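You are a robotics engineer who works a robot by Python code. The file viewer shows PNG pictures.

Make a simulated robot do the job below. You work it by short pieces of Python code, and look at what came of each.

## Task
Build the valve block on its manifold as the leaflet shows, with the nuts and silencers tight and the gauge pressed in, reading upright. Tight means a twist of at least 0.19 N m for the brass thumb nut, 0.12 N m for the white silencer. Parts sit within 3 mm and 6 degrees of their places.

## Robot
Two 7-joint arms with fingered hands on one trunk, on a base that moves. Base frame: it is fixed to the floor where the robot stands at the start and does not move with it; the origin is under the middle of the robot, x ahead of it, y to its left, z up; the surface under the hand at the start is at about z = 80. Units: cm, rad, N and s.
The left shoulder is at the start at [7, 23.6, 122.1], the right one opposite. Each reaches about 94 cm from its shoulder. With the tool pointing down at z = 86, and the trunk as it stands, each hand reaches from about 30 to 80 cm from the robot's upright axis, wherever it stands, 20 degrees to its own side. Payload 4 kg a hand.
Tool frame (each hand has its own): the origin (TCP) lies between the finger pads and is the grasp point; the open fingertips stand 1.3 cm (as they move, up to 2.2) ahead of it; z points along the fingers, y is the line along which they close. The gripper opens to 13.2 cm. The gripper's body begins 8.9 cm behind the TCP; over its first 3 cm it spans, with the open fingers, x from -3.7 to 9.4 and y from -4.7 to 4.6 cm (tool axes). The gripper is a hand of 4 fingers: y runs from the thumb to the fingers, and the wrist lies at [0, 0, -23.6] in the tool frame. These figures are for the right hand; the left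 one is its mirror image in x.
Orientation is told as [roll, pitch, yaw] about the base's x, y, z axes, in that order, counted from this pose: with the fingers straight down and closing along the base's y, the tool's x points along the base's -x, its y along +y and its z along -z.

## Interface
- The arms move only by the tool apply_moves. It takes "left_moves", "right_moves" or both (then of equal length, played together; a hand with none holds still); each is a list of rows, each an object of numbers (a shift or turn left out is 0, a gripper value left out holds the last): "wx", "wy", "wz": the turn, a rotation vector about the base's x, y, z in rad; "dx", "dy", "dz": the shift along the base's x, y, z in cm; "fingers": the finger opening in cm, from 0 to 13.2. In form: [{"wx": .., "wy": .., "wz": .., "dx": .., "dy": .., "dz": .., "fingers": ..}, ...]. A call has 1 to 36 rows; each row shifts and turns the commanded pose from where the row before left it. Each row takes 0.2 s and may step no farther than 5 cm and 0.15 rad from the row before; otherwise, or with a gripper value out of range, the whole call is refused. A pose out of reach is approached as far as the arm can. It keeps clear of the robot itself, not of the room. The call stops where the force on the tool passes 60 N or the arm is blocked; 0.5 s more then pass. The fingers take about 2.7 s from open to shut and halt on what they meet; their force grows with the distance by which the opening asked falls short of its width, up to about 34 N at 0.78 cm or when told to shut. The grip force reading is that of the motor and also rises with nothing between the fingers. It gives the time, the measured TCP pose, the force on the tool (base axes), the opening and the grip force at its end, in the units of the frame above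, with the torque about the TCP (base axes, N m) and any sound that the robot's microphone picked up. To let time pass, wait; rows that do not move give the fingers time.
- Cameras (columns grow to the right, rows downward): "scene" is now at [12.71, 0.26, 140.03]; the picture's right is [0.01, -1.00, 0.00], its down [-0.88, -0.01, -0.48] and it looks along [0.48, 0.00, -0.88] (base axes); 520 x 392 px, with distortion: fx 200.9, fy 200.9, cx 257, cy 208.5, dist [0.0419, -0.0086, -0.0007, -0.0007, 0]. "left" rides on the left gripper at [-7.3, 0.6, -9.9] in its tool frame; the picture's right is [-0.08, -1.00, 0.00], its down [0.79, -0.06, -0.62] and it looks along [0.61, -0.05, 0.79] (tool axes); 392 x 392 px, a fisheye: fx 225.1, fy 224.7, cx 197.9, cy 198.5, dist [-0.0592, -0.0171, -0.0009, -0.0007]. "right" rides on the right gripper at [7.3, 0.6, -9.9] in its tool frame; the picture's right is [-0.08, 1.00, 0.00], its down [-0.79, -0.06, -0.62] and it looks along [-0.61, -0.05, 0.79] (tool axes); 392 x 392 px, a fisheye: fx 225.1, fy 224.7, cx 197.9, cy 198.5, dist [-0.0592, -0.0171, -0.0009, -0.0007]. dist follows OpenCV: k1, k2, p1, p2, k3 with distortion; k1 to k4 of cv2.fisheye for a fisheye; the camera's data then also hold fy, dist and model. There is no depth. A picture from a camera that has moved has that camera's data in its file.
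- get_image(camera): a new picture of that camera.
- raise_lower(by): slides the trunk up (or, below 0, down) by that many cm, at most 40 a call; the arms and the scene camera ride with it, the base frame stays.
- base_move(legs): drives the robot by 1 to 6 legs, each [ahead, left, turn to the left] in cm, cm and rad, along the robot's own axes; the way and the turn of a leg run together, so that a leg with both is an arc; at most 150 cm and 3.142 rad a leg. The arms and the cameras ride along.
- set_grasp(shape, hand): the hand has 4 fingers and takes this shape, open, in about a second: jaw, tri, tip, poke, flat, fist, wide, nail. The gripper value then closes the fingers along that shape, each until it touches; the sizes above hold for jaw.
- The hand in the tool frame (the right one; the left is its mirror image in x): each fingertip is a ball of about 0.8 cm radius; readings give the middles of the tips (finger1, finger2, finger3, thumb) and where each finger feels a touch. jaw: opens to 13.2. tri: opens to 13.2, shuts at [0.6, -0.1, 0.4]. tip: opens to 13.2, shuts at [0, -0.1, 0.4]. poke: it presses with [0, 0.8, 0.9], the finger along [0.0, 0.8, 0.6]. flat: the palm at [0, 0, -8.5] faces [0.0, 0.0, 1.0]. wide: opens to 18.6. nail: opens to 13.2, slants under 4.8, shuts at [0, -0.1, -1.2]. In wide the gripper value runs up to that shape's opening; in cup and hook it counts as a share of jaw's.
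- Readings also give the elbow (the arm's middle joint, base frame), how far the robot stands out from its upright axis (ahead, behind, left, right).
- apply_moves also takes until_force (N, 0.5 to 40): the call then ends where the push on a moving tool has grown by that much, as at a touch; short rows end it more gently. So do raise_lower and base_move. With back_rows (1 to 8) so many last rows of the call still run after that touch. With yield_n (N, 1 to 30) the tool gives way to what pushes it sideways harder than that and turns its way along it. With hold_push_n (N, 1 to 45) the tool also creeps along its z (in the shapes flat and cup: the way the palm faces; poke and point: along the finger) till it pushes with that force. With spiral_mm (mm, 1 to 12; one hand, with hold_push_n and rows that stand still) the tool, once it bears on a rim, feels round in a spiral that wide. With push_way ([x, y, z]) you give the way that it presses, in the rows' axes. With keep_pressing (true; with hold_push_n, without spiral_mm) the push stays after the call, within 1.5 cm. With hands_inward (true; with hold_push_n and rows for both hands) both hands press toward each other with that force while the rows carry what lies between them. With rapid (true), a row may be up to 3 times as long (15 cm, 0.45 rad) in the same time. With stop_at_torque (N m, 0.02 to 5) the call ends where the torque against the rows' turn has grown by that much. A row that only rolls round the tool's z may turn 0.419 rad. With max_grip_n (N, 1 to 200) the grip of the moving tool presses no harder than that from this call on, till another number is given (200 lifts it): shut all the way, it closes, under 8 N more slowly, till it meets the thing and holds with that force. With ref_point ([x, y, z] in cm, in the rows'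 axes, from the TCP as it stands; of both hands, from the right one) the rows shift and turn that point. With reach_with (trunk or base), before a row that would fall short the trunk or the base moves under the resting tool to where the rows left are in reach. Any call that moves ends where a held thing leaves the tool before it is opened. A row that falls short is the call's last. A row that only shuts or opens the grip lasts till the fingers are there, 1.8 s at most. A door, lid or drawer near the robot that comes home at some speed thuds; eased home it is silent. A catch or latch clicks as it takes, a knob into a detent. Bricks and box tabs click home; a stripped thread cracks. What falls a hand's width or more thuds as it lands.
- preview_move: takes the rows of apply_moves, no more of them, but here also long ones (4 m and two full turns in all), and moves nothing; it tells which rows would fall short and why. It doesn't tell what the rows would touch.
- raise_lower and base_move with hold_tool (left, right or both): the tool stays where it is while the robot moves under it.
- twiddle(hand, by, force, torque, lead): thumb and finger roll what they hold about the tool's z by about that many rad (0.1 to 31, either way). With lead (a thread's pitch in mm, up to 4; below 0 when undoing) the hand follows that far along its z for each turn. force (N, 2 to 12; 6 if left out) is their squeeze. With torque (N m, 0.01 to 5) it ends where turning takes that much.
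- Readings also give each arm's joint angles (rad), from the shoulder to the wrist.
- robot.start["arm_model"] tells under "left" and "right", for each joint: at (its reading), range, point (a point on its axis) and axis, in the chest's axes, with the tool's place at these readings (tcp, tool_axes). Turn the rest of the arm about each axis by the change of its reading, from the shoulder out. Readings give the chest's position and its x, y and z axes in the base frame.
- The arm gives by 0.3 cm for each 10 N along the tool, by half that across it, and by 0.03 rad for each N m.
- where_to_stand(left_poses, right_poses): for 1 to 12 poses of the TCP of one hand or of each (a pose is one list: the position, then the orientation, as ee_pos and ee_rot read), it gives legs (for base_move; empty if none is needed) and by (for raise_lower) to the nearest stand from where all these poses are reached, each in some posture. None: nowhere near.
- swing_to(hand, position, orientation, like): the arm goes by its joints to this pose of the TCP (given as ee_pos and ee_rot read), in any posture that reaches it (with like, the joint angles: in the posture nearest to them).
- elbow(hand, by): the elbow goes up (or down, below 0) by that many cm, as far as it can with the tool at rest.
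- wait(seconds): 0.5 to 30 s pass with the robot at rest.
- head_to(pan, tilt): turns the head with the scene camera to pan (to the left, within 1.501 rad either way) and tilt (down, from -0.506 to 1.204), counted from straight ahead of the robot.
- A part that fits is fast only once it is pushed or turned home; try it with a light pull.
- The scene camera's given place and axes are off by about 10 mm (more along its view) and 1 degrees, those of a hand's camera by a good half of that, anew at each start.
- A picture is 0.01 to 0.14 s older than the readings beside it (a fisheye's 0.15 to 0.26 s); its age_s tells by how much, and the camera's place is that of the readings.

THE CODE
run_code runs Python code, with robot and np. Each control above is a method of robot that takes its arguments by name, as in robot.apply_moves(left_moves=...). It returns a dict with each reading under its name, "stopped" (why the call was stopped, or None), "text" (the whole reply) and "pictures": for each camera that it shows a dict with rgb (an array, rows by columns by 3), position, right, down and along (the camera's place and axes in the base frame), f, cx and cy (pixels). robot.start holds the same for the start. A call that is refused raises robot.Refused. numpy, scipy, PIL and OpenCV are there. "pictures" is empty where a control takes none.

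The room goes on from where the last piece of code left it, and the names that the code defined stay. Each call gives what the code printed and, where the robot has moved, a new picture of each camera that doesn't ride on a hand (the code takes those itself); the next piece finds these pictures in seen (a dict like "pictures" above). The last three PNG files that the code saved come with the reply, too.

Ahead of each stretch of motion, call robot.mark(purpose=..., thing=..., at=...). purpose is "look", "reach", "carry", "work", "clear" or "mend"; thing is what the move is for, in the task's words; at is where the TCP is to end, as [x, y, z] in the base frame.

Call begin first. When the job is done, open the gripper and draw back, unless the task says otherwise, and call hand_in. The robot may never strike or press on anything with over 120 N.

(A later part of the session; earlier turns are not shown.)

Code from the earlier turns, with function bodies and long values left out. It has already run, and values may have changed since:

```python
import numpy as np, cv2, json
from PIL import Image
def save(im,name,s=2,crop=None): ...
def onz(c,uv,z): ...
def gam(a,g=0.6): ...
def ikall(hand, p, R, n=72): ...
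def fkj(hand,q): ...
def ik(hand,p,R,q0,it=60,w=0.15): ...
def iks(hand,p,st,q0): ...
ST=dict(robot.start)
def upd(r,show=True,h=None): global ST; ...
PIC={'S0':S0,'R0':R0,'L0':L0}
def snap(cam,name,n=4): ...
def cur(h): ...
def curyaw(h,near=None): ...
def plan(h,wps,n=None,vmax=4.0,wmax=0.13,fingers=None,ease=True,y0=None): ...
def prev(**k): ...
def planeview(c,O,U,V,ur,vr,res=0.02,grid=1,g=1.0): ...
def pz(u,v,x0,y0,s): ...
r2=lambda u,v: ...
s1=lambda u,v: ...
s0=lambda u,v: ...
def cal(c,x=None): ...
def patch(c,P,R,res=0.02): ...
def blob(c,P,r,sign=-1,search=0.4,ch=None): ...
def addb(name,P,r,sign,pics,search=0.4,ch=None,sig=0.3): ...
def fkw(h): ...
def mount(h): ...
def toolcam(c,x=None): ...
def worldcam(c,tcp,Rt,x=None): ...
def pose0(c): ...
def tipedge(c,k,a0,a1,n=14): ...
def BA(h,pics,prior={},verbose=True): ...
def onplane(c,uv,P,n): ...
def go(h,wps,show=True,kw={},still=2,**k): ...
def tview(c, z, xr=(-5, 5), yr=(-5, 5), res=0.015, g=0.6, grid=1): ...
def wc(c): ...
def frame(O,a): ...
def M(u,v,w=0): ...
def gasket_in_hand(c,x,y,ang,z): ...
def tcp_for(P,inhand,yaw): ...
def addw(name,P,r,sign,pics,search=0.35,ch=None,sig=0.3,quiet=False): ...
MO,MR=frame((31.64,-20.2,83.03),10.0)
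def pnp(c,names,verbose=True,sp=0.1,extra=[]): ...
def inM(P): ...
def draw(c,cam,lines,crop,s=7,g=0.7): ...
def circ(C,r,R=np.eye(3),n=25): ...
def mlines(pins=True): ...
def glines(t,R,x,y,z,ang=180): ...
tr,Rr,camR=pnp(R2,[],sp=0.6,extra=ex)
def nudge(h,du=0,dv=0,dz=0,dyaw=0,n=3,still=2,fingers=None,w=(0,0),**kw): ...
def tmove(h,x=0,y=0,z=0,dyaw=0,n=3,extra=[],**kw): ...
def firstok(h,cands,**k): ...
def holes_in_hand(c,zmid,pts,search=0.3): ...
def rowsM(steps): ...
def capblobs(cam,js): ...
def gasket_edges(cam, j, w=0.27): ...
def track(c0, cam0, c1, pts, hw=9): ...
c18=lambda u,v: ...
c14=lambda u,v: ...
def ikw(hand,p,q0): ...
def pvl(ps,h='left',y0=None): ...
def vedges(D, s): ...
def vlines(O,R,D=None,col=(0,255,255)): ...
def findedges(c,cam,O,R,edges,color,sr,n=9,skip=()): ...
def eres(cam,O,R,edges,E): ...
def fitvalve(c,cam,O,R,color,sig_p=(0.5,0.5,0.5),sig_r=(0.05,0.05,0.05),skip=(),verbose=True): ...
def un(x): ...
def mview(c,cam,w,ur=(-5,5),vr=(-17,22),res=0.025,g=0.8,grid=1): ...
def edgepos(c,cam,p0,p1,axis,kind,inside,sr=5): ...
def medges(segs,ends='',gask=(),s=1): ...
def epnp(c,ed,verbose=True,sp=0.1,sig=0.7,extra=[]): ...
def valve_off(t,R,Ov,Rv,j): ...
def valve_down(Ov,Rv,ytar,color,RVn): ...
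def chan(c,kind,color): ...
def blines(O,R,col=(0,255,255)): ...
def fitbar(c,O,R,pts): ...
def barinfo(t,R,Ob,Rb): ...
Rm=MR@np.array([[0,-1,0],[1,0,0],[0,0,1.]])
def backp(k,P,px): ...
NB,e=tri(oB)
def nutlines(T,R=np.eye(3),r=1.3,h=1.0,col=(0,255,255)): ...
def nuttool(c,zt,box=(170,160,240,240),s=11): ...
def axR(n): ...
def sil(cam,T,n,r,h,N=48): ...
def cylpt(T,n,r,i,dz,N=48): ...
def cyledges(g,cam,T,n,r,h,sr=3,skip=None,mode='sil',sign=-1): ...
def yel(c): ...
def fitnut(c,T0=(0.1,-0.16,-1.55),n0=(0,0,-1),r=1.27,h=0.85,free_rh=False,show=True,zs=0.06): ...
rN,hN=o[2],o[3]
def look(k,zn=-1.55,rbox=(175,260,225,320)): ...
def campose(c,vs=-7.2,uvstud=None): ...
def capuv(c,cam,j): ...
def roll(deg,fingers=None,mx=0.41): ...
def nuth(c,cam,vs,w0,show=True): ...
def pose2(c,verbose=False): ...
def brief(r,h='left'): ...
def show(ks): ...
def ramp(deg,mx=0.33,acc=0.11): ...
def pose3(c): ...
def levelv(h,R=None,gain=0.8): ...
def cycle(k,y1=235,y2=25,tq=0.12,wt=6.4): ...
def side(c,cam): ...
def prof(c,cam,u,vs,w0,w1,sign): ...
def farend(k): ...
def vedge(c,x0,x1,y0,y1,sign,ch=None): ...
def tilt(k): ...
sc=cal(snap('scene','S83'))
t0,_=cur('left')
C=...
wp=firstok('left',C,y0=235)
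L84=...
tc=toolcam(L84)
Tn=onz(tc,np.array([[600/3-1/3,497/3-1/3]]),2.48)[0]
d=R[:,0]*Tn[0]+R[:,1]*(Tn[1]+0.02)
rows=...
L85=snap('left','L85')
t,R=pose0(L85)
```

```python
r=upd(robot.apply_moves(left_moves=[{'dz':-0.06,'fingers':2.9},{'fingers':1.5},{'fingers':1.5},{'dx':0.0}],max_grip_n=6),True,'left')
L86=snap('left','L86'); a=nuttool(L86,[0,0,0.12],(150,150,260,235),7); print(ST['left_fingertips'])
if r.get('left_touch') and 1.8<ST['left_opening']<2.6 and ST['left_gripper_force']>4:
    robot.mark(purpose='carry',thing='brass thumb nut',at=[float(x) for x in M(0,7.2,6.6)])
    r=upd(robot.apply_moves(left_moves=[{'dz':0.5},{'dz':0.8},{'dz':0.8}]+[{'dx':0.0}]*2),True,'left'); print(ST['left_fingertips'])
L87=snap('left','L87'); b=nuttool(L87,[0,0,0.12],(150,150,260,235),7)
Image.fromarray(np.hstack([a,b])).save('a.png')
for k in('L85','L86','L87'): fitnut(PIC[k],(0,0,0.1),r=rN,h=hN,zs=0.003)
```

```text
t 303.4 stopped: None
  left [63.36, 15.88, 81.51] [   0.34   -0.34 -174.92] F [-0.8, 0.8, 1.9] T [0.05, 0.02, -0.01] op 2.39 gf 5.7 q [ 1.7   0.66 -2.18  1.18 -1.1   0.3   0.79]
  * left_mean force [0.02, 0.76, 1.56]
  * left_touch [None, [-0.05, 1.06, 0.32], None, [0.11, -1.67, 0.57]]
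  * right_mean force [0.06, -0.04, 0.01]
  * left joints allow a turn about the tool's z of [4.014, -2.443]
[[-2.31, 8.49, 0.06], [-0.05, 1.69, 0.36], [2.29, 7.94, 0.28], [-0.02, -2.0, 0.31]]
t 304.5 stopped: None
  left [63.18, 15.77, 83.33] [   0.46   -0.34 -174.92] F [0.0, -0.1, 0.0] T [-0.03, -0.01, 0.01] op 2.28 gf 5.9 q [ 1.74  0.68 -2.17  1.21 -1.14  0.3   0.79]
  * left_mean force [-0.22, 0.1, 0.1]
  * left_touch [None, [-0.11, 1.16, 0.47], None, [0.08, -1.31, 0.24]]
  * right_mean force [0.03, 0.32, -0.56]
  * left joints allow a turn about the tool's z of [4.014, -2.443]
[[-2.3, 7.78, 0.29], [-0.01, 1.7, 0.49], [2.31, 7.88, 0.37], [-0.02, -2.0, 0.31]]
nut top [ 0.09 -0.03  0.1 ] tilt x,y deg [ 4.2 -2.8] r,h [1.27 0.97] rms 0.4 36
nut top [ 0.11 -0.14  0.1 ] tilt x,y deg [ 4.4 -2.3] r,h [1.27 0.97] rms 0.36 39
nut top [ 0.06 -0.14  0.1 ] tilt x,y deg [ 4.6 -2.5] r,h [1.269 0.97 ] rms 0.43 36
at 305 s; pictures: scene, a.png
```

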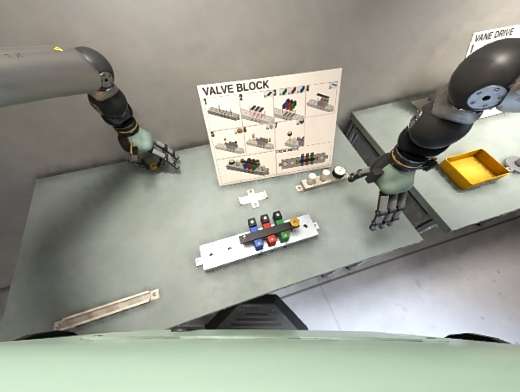

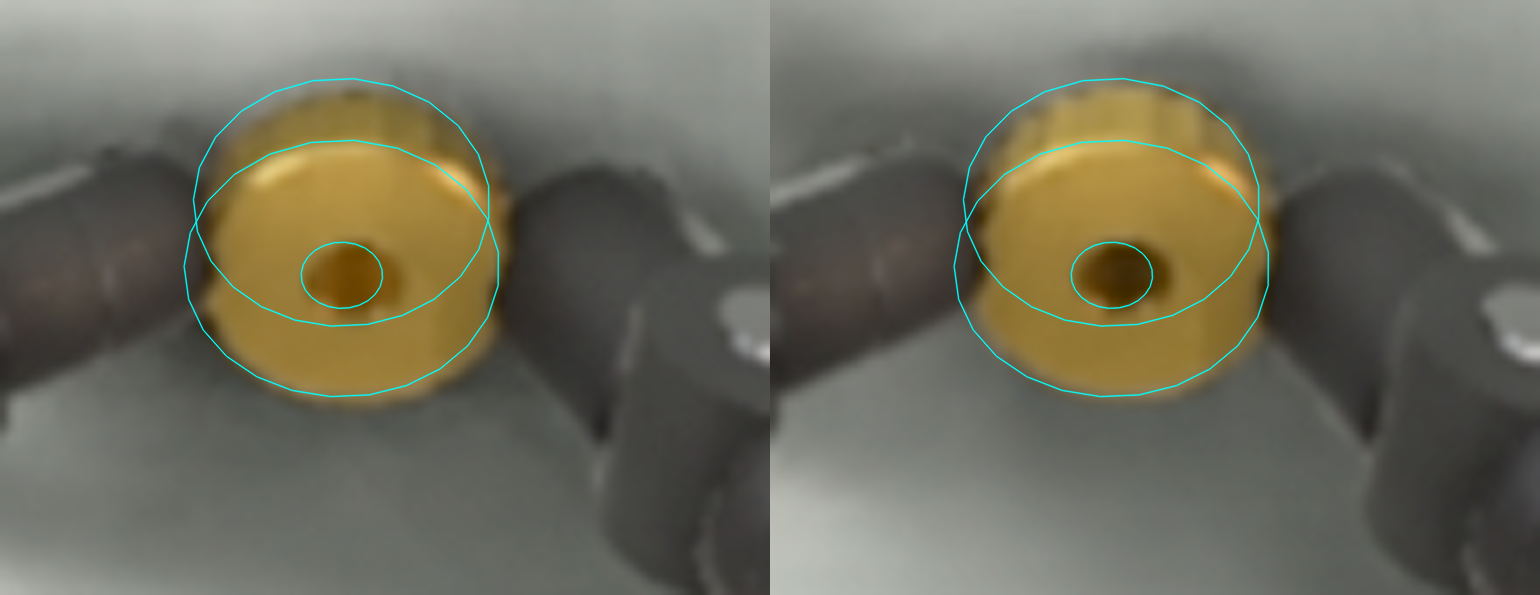

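```python
NH=np.array([0.03,-0.12,1.38])
p=tcp_for(M(0,7.2,7.35),NH,180); print(p)
C=[[(57,13,87,185),(42,-1,92.3,182),(p[0]+1.5,p[1]+1.8,92.8,180),(*p,180)]]
wp=firstok('left',C,vmax=3.4,y0=185)
if wp:
    r=go('left',wp,still=3,vmax=3.4,y0=185)
    L88=snap('left','L88'); R88=snap('right','R88',8); save(gam(L88['rgb'],0.7),'a.png',3)
    Image.fromarray(draw(R88,camR,[],(175,290,245,360),12,0.55)).save('b.png')
    print(ST['left_fingertips']); fitnut(L88,(0,-0.1,0.1),r=rN,h=hN,zs=0.003)
```

```text
[ 30.23170811 -13.25195844  91.76      ]
0 ok 17
t 309.2 stopped: None
  left [30.28, -13.29, 91.83] [ 1.1000e-01 -6.0000e-02 -1.7951e+02] F [0.6, -1.1, 0.2] T [-0.02, 0.0, -0.02] op 2.27 gf 6.3 q [ 1.91  0.27 -1.84  2.3  -1.22  0.13  2.15]
  * left_mean force [0.05, -0.01, -0.33]
  * left_touch [None, [-0.12, 1.09, 0.43], None, [0.09, -1.23, 0.3]]
  * right_mean force [0.24, 0.0, 0.03]
  * left joints allow a turn about the tool's z of [5.236, -0.873]
[[-2.3, 7.78, 0.29], [0.01, 1.69, 0.43], [2.31, 7.88, 0.37], [-0.02, -2.0, 0.31]]
nut top [ 0.07 -0.09  0.1 ] tilt x,y deg [ 7.5 -0.2] r,h [1.269 0.97 ] rms 0.46 34
at 309 s; pictures: scene, a.png, b.png
```

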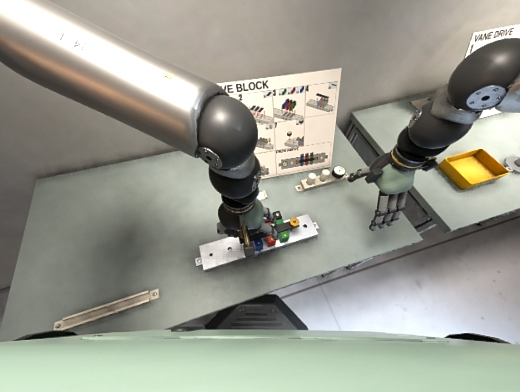

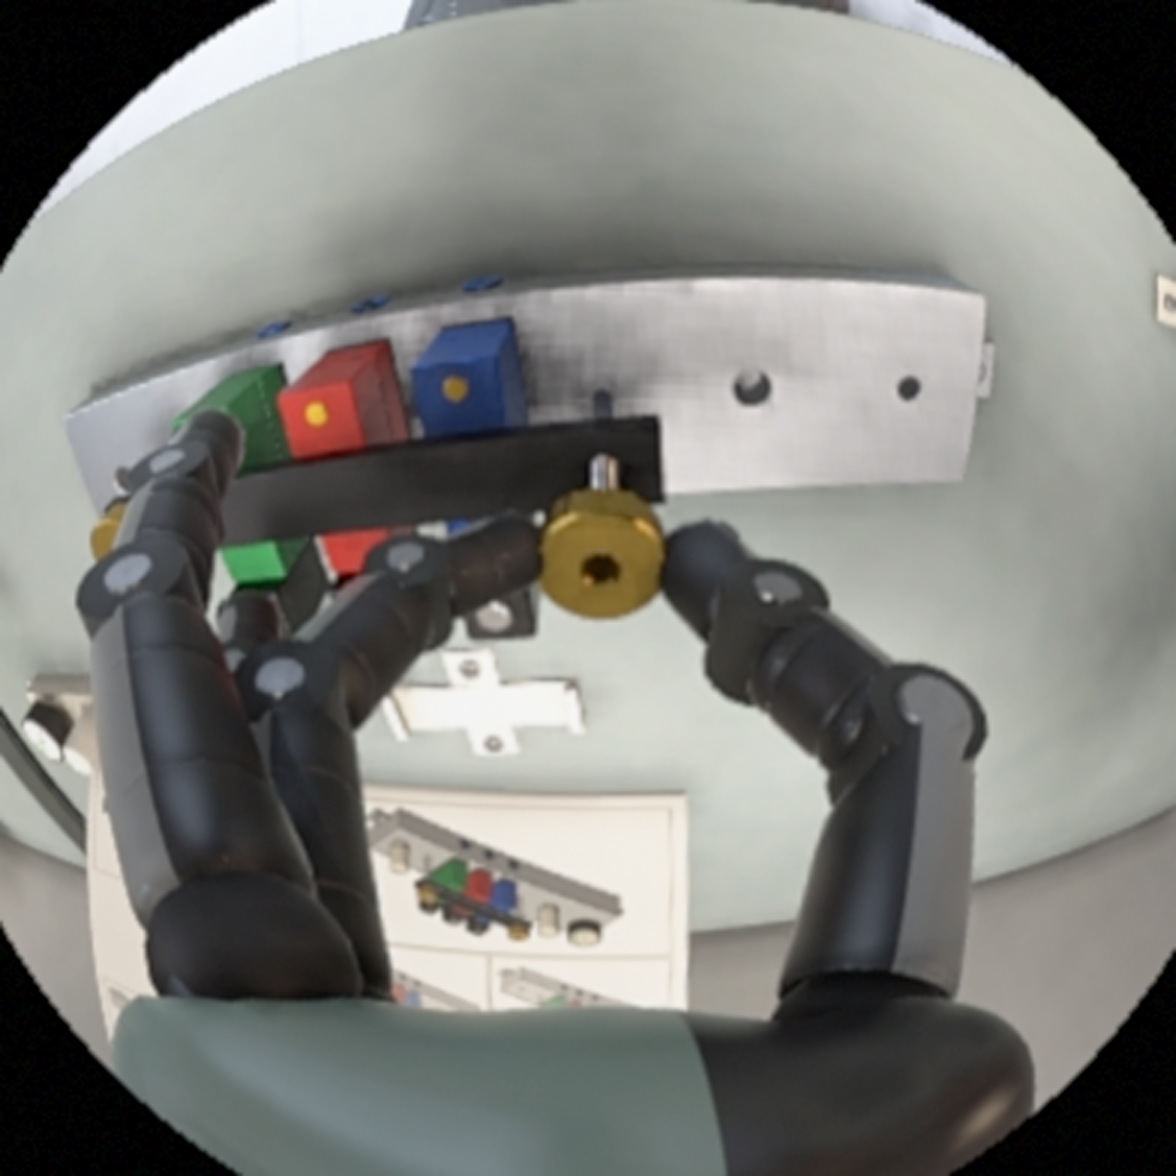

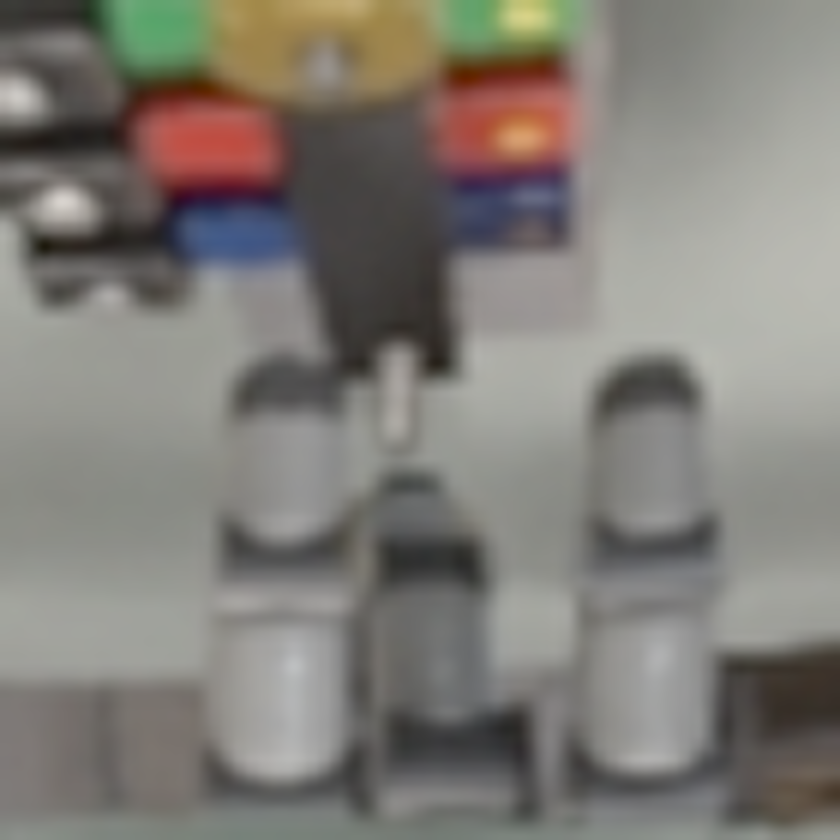

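```python
def poseL(c,verbose=True):
    cam0=wc(c); ex=[]
    for v,rr in((11.75,0.55),(17.1,0.38)):
        uv,Q,sc=blob(cam0,M(0,v,0),rr,-1,0.45)
        if sc>8: ex.append((M(0,v,0),uv,0.6))
    return epnp(c,medges([(10.5,19)],'L'),verbose,extra=ex)
t,R,cam88=poseL(L88)
Tn=np.array([0.04,-0.11,0.08])
print('TCP',inM(t),'nut top',inM(t+R@Tn))
L=blines(M(0,0,3.97),Rm)+[(circ(M(0,7.2,w),.29),(255,0,0)) for w in(0,4.72,6.5)]+nutlines(t+R@Tn,MR,rN,hN,(255,255,0))+[(circ(M(0,11.75,0),.6),(255,0,0))]
a=draw(L88,cam88,L,(170,115,265,215),8,0.5); b=draw(L88,cam88,[],(170,115,265,215),8,0.5)
Image.fromarray(np.hstack([a,b])).save('a.png')
```

```text
epnp d [ 0.14 -0.11 -0.02] [-0.03  0.04  0.17] [(0, -0.2), (1, 0.0), (2, 0.2), (3, 0.0)]
TCP [[0.11556009 6.94380569 8.79065848]] nut top [[0.17351393 7.04526037 8.71035716]]
at 309 s; pictures: a.png
```

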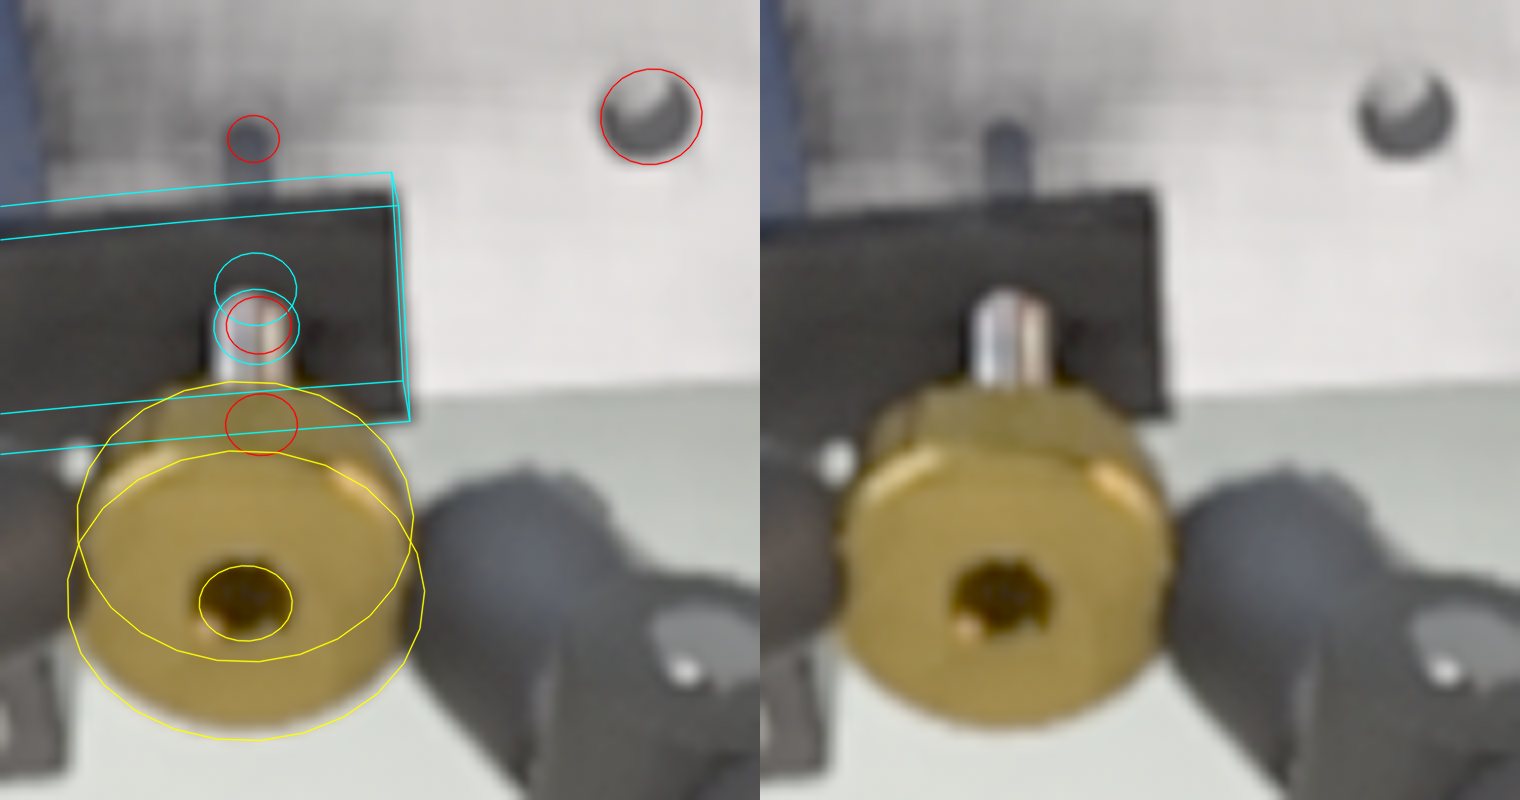

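```python
steps=[(-0.16,0.12,-0.25),(0,0,-0.25),(0,0,-0.2),(0,0,-0.2),(0,0,-0.2)]+[(0,0,-0.25)]*4+[(0,0,-0.15)]*3
r=upd(robot.apply_moves(left_moves=rowsM(steps),until_force=4.0),True,'left')
L89=snap('left','L89'); t,R,cam=poseL(L89); print('TCP',inM(t),'nut top',inM(t+R@Tn))
fitnut(L89,(0,-0.1,0.1),r=rN,h=hN,zs=0.003)
L=[(circ(M(0,7.16,w),.29),(255,0,0)) for w in(0,4.72,6.5)]+nutlines(t+R@Tn,MR,rN,hN,(255,255,0))
Image.fromarray(np.hstack([draw(L89,cam,L,(170,115,265,215),8,0.5),draw(L89,cam,[],(170,115,265,215),8,0.5)])).save('a.png')
```

```text
t 311.0 stopped: stopped in row 6 (left hand): the force on the tool changed by as much as was asked; the commanded pose now lies on the row's line, as far along as the tool got
  left [30.16, -13.11, 91.03] [ 1.1000e-01 -6.0000e-02 -1.7951e+02] F [-0.4, 0.1, 1.4] T [-0.02, 0.0, -0.04] op 2.29 gf 7.1 q [ 1.89  0.27 -1.85  2.3  -1.22  0.1   2.15]
  * left_touch [None, [-0.14, 1.07, 0.46], None, [0.12, -1.33, 0.29]]
  * left joints allow a turn about the tool's z of [5.236, -0.873]
  * stopped in row 6 (left hand) the force on the tool changed by as much as was asked; the commanded pose now lies on the row's line, as far along as the tool got
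epnp d [ 0.15 -0.06 -0.02] [-0.02  0.03  0.15] [(0, -0.0), (1, 0.0), (2, 0.1), (3, 0.1)]
TCP [[-0.01192686  7.21262987  7.96915813]] nut top [[0.04600863 7.31412984 7.88890082]]
nut top [ 0.09 -0.1   0.1 ] tilt x,y deg [6.9 0.1] r,h [1.27 0.97] rms 0.39 35
at 311 s; pictures: scene, a.png
```

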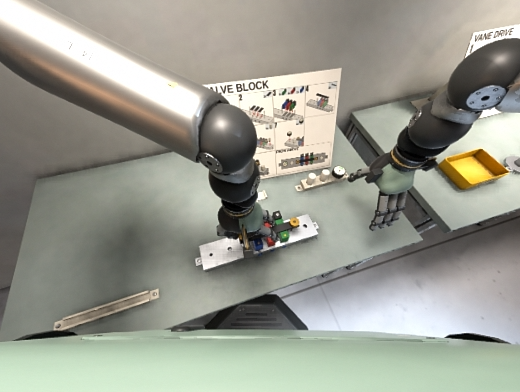

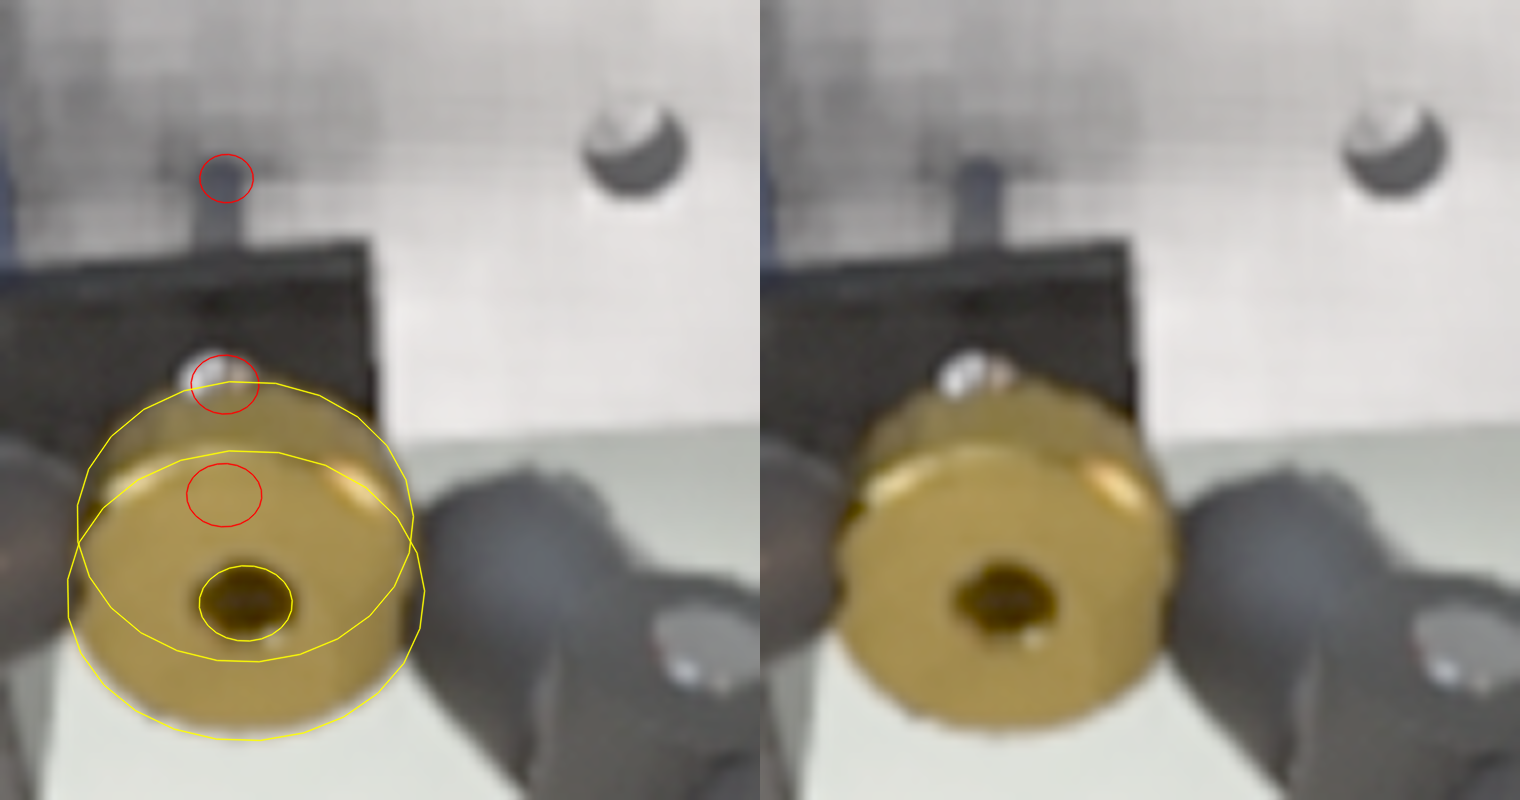

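```python
steps=[(-0.04,-0.2,0.04),(0,0,-0.1),(0,0,-0.15),(0,0,-0.2)]+[(0,0,-0.25)]*3+[(0,0,-0.15)]*4
r=upd(robot.apply_moves(left_moves=rowsM(steps),until_force=4.0),True,'left')
L90=snap('left','L90'); t,R,cam=poseL(L90); print('TCP',inM(t),'nut top',inM(t+R@Tn))
fitnut(L90,(0,-0.1,0.1),r=rN,h=hN,zs=0.003)
L=[(circ(M(0,7.12,w),.29),(255,0,0)) for w in(0,4.72,6.5)]+nutlines(t+R@Tn,MR,rN,hN,(255,255,0))
Image.fromarray(np.hstack([draw(L90,cam,L,(170,115,265,215),8,0.5),draw(L90,cam,[],(170,115,265,215),8,0.5)])).save('a.png')
```

```text
t 313.7 stopped: stopped in row 11 (left hand): the force on the tool changed by as much as was asked; the commanded pose now lies on the row's line, as far along as the tool got
  left [30.19, -13.31, 89.62] [ 1.1000e-01 -6.0000e-02 -1.7951e+02] F [0.7, -1.0, 0.8] T [0.03, 0.06, 0.0] op 2.29 gf 5.9 q [ 1.86  0.26 -1.87  2.28 -1.22  0.06  2.15]
  * left_touch [None, [-0.09, 1.11, 0.37], None, [0.11, -1.36, 0.29]]
  * left joints allow a turn about the tool's z of [5.236, -0.873]
  * stopped in row 11 (left hand) the force on the tool changed by as much as was asked; the commanded pose now lies on the row's line, as far along as the tool got
epnp d [ 0.1  -0.08 -0.04] [-0.04  0.04  0.13] [(0, -0.2), (1, -0.0), (2, 0.2), (3, 0.0)]
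TCP [[-0.00909703  7.01356064  6.5158853 ]] nut top [[0.04873863 7.11511714 6.4356275 ]]
nut top [ 0.09 -0.14  0.1 ] tilt x,y deg [ 5. -3.] r,h [1.27 0.97] rms 0.28 34
at 314 s; pictures: scene, a.png
```

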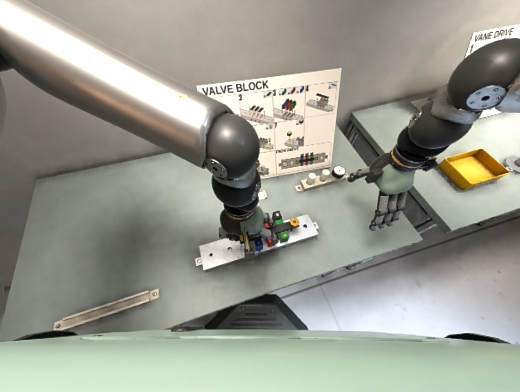

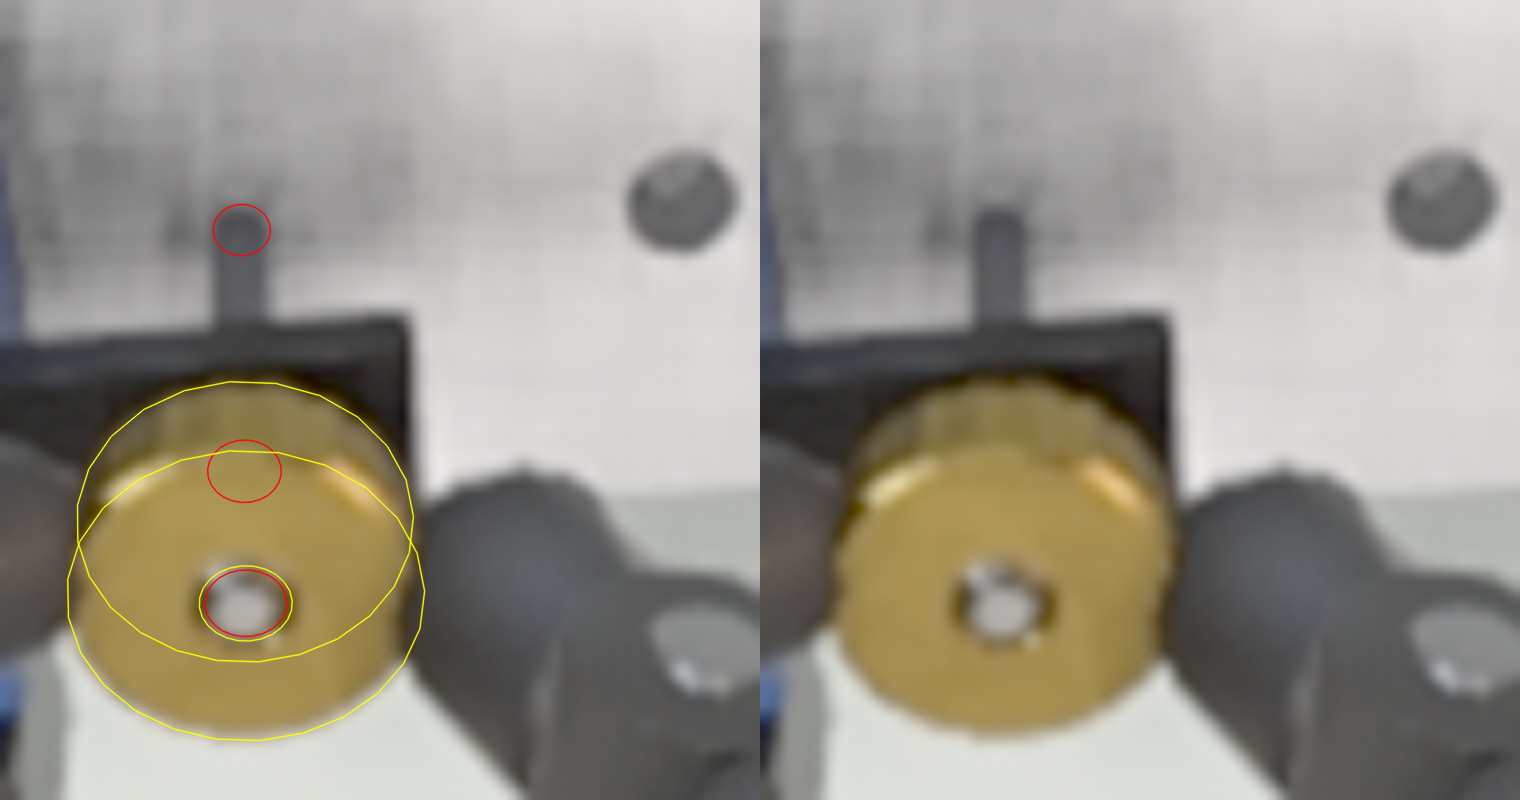

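```python
rows=ramp(-260); print(len(rows),robot.preview_move(left_moves=rows)['text'][:200])
robot.mark(purpose='work',thing='brass thumb nut',at=[float(x) for x in M(0,7.12,6.35)])
r=upd(robot.apply_moves(left_moves=rows+[{'dx':0.0}]*2,hold_push_n=2.5,stop_at_torque=0.15),True,'left')
L91=snap('left','L91'); save(gam(L91['rgb'],0.6),'b.png',3); print(inM(pose0(L91)[0]))
```

```text
16 every row is in reach
left fingertips at the last pose, as now bent (base frame): [[38.2, -14.1, 89.3], [31.8, -12.9, 89.2], [37.5, -9.6, 89.2], [28.0, -13.6, 89.3]]
t 317.5 stopped: None
  left [30.21, -13.28, 89.49] [ 6.000e-02  2.900e-01 -7.976e+01] F [2.6, 2.4, 1.5] T [0.02, -0.04, 0.01] op 2.33 gf 6.1 q [ 1.99  0.2  -2.01  2.29 -1.05  0.09 -2.37]
  * left_mean force [2.83, 1.76, 2.19]
  * left_touch [None, [-0.05, 1.21, 0.45], None, [0.07, -1.14, 0.28]]
  * right_mean force [0.01, 0.39, 0.09]
  * left joints allow a turn about the tool's z of [0.698, -5.411]
[[-0.04702682  7.03627013  6.40653264]]
at 318 s; pictures: scene, b.png
```

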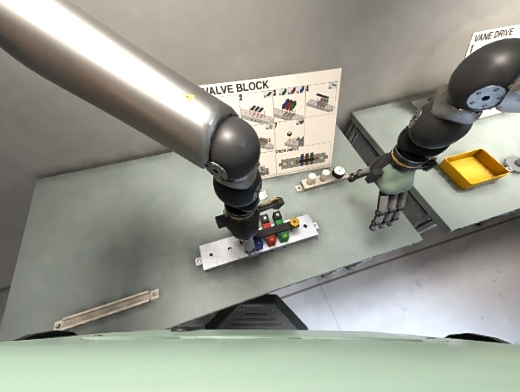

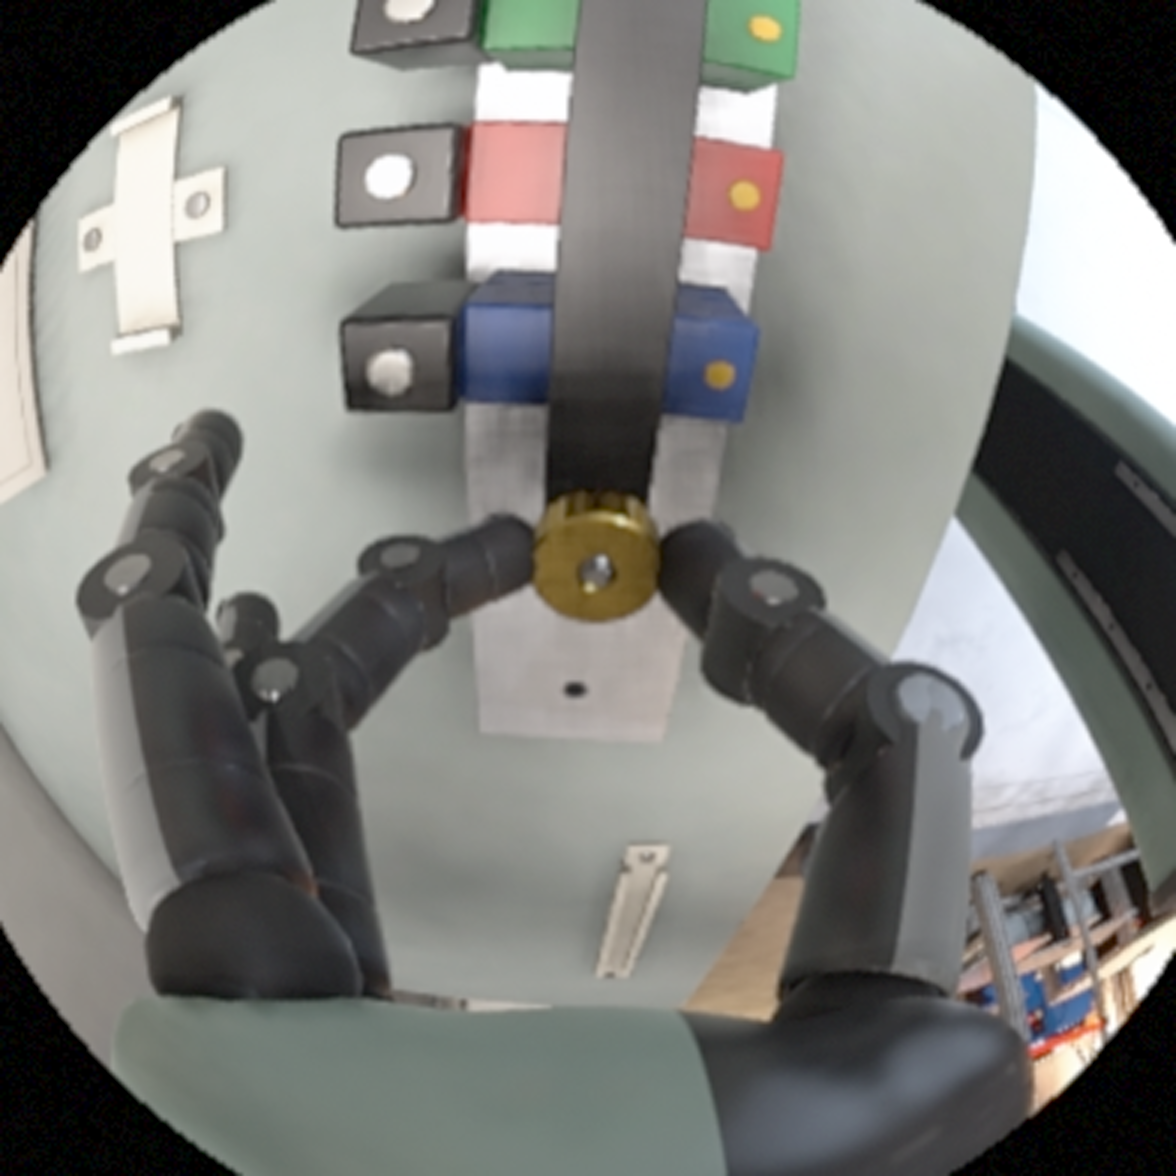

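```python
H1=[6.4]
def cycle1(k,y0,y1=180,y2=-80,tq=0.12,wt=6.38):
    r=upd(robot.apply_moves(left_moves=[{'fingers':3.1}]+roll(y1-y0)+[{'dx':0.0}]*2),False)
    c=snap('left','N%d'%k); t,R,cam=poseL(c,False); x=nuth(c,cam,7.12,H1[-1],False); H1.append(x[2])
    d=M(0,7.09,wt)-t; print(k,'TCP',inM(t)[0].round(2),'nut top',x.round(3)); w=levelv('left',R)
    if np.linalg.norm(d)<0.08: d*=0
    r=upd(robot.apply_moves(left_moves=[dict(dx=float(d[0]),dy=float(d[1]),dz=float(d[2]),wx=float(w[0]),wy=float(w[1]),fingers=1.5),{'fingers':1.5},{'fingers':1.5}]),False); brief(r)
    r=upd(robot.apply_moves(left_moves=ramp(y2-y1,0.38)+[{'dx':0.0}],stop_at_torque=tq),False); brief(r); print('   touch',r.get('left_touch')); return r
for k in (11,12,13):
    r=cycle1(k,-80)
    if r['stopped'] or ST['left_ft_torque'][2]>0.11: break
ims=[cv2.resize(gam(PIC[q]['rgb'],0.6)[140:215,165:240],None,fx=5.2,fy=5.2,interpolation=cv2.INTER_CUBIC) for q in ['L90']+['N%d'%j for j in range(11,k+1)]]
Image.fromarray(np.hstack(ims)).save('a.png')
```

```text
11 TCP [-0.06  7.03  6.43] nut top [ 1.000e-03  9.000e-03  6.429e+00 -4.300e-02]
   t 323.0 stop  yaw 180.3 F [-0.37, -0.22, 0.2] T [-0.02, -0.01, 0.03] op 2.12 gf 6.3 []
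   t 326.3 stop  yaw 280.0 F [-0.4, -1.0, -0.2] T [0.01, -0.04, 0.02] op 2.1 gf 6.1 []
   touch [None, [-0.14, 1.25, 0.6], None, [0.13, -1.33, 0.38]]
12 TCP [0.05 7.09 6.35] nut top [-1.000e-03 -3.200e-02  6.334e+00 -3.000e-02]
   t 332.1 stop  yaw 180.3 F [-0.17, -0.05, 0.06] T [0.02, 0.02, -0.05] op 2.14 gf 6.2 []
   t 335.3 stop  yaw 280.2 F [1.4, 0.9, -0.4] T [0.01, -0.01, 0.0] op 1.92 gf 6.0 []
   touch [None, [0.07, 1.28, 0.57], None, [-0.11, -1.26, 0.33]]
13 TCP [-0.11  7.11  6.28] nut top [-1.000e-03 -3.200e-02  6.278e+00 -3.900e-02]
   t 340.8 stop  yaw 180.2 F [-0.24, 0.25, -0.03] T [-0.01, -0.02, 0.0] op 2.24 gf 5.9 []
   t 344.0 stop  yaw 280.0 F [-1.1, 0.4, 0.3] T [0.01, 0.02, -0.01] op 2.14 gf 5.8 []
   touch [None, [-0.08, 1.25, 0.53], None, [0.1, -1.18, 0.36]]
at 344 s; pictures: scene, a.png
```

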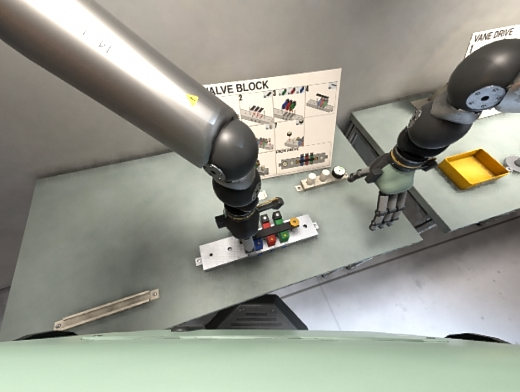

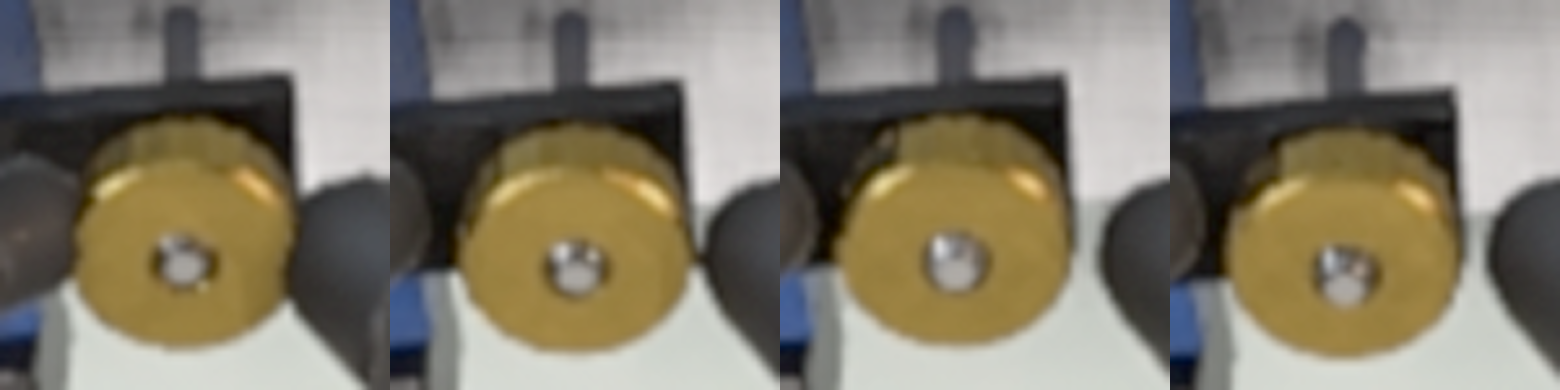

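```python
def cycle1(k,y0,y1=180,y2=-80,tq=0.12,wt=6.38,mx=0.38,grip=None):
    r=upd(robot.apply_moves(left_moves=[{'fingers':3.1}]+roll(y1-y0)+[{'dx':0.0}]*2),False)
    c=snap('left','N%d'%k); t,R,cam=poseL(c,False); x=nuth(c,cam,7.12,H1[-1],False); H1.append(x[2])
    d=M(0,7.09,wt)-t; print(k,'TCP',inM(t)[0].round(2),'nut top',x.round(3)); w=levelv('left',R)
    if np.linalg.norm(d)<0.08: d*=0
    kw=dict(max_grip_n=grip) if grip else {}
    r=upd(robot.apply_moves(left_moves=[dict(dx=float(d[0]),dy=float(d[1]),dz=float(d[2]),wx=float(w[0]),wy=float(w[1]),fingers=1.5),{'fingers':1.5},{'fingers':1.5}],**kw),False); brief(r)
    r=upd(robot.apply_moves(left_moves=ramp(y2-y1,mx)+[{'dx':0.0}],stop_at_torque=tq),False); brief(r); print('   touch',r.get('left_touch')); return r
r=cycle1(14,-80,tq=0.09,wt=6.33,mx=0.25,grip=8)
c=snap('left','L92'); save(gam(c['rgb'],0.6),'b.png',3); print(inM(pose0(c)[0]),ST['left_ee_rot'])
```

```text
14 TCP [0.1  6.85 6.45] nut top [-0.    -0.03   6.256 -0.047]
   t 349.0 stop  yaw 180.4 F [0.38, -1.1, -0.07] T [-0.05, 0.01, 0.01] op 2.42 gf 8.1 []
   t 353.5 stop  yaw 279.7 F [1.5, -3.9, 0.2] T [-0.02, -0.02, 0.04] op 2.16 gf 7.6 []
   touch [None, [-0.06, 1.23, 0.53], None, [0.13, -1.31, 0.25]]
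[[-0.08673869  7.17718603  6.21573631]] [-0.001, 0.005, -1.401]
at 353 s; pictures: scene, b.png
```

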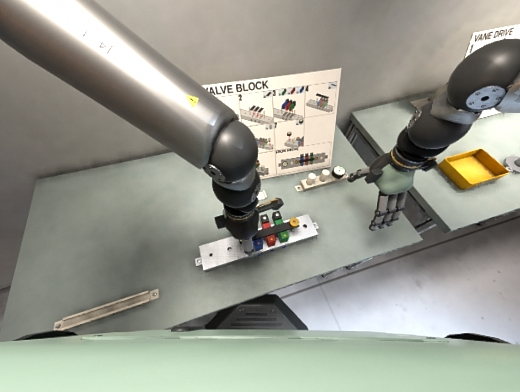

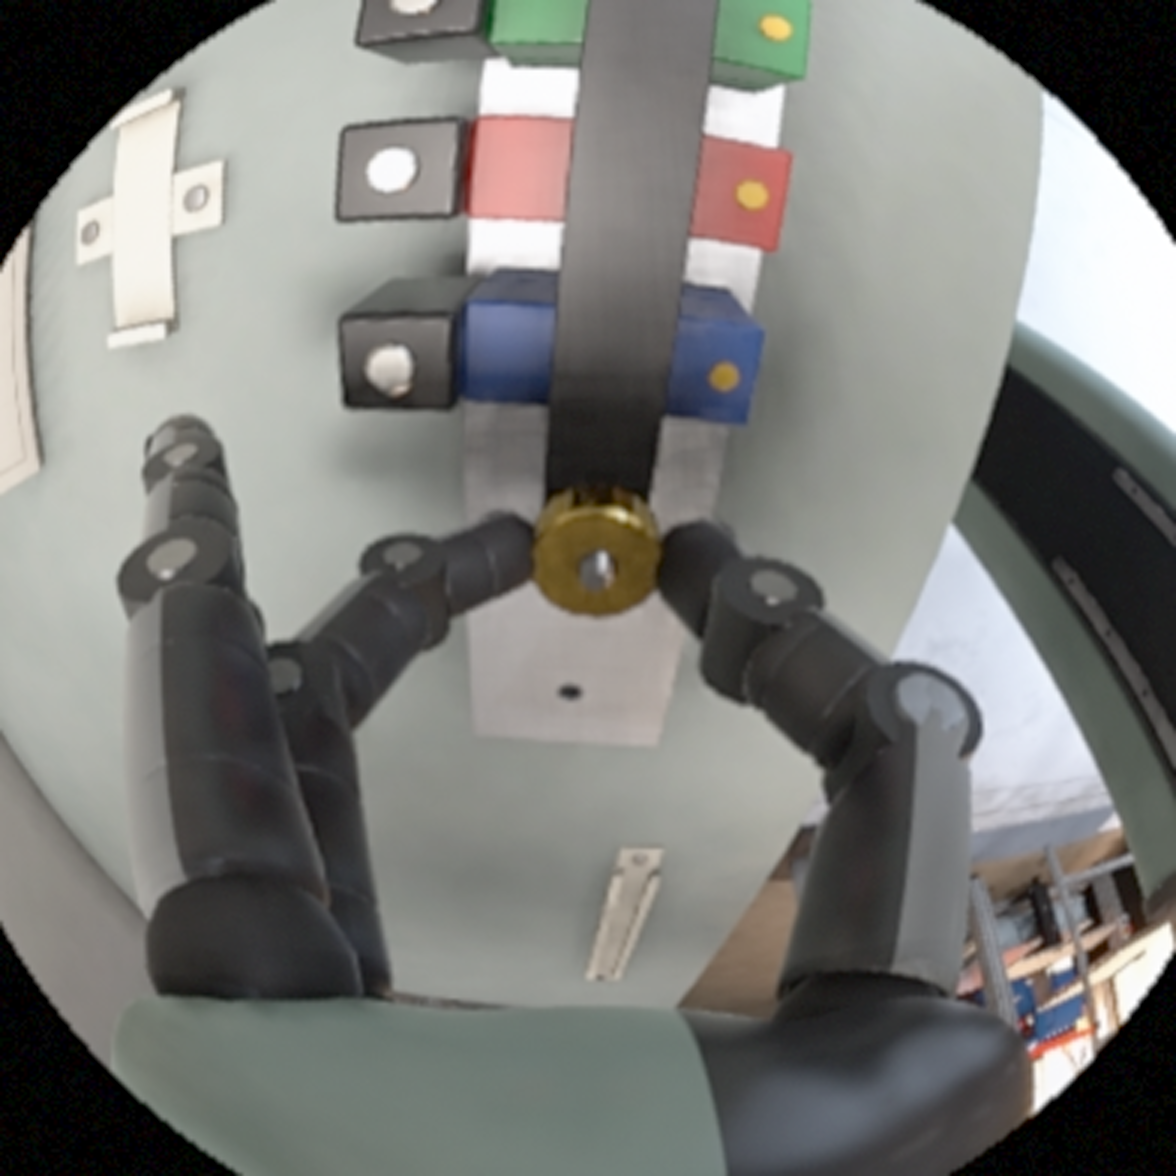

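```python
tilt('R92')
y0=-80; y1=143
r=upd(robot.apply_moves(left_moves=[{'fingers':3.1,'dz':0.12}]+roll(y1-y0)+[{'dx':0.0}]*2),True,'left')
c=snap('left','N15'); save(gam(c['rgb'],0.6),'b.png',3); t,R,cam=poseL(c); x=nuth(c,cam,7.12,H1[-1]); print(inM(t),inM(pose0(c)[0]))
cr=snap('right','R93',8); Image.fromarray(np.hstack([farend('R83'),farend('R92')])).save('a.png')
```

```text
far end lift cm -0.482
t 356.2 stopped: None
  left [30.16, -13.02, 89.47] [  0.     0.17 143.3 ] F [0.5, -0.9, 0.2] T [0.0, 0.0, 0.01] op 3.05 gf 0.2 q [ 1.89  0.24 -1.92  2.29 -1.16  0.06  1.5 ]
  * left_mean force [0.23, 0.02, 0.43]
  * right_mean force [-0.21, -0.04, 0.04]
  * left joints allow a turn about the tool's z of [4.538, -1.396]
epnp d [ 0.1  -0.09 -0.02] [-0.    0.03  0.09] [(0, -0.1), (1, 0.1), (2, -0.0), (3, 0.1)]
nut top w [-0.027 -0.053  6.127 -0.028] 44
[[-0.05488493  7.17887213  6.44859063]] [[-0.13810018  7.28547186  6.46554575]]
at 356 s; pictures: scene, b.png, a.png
```

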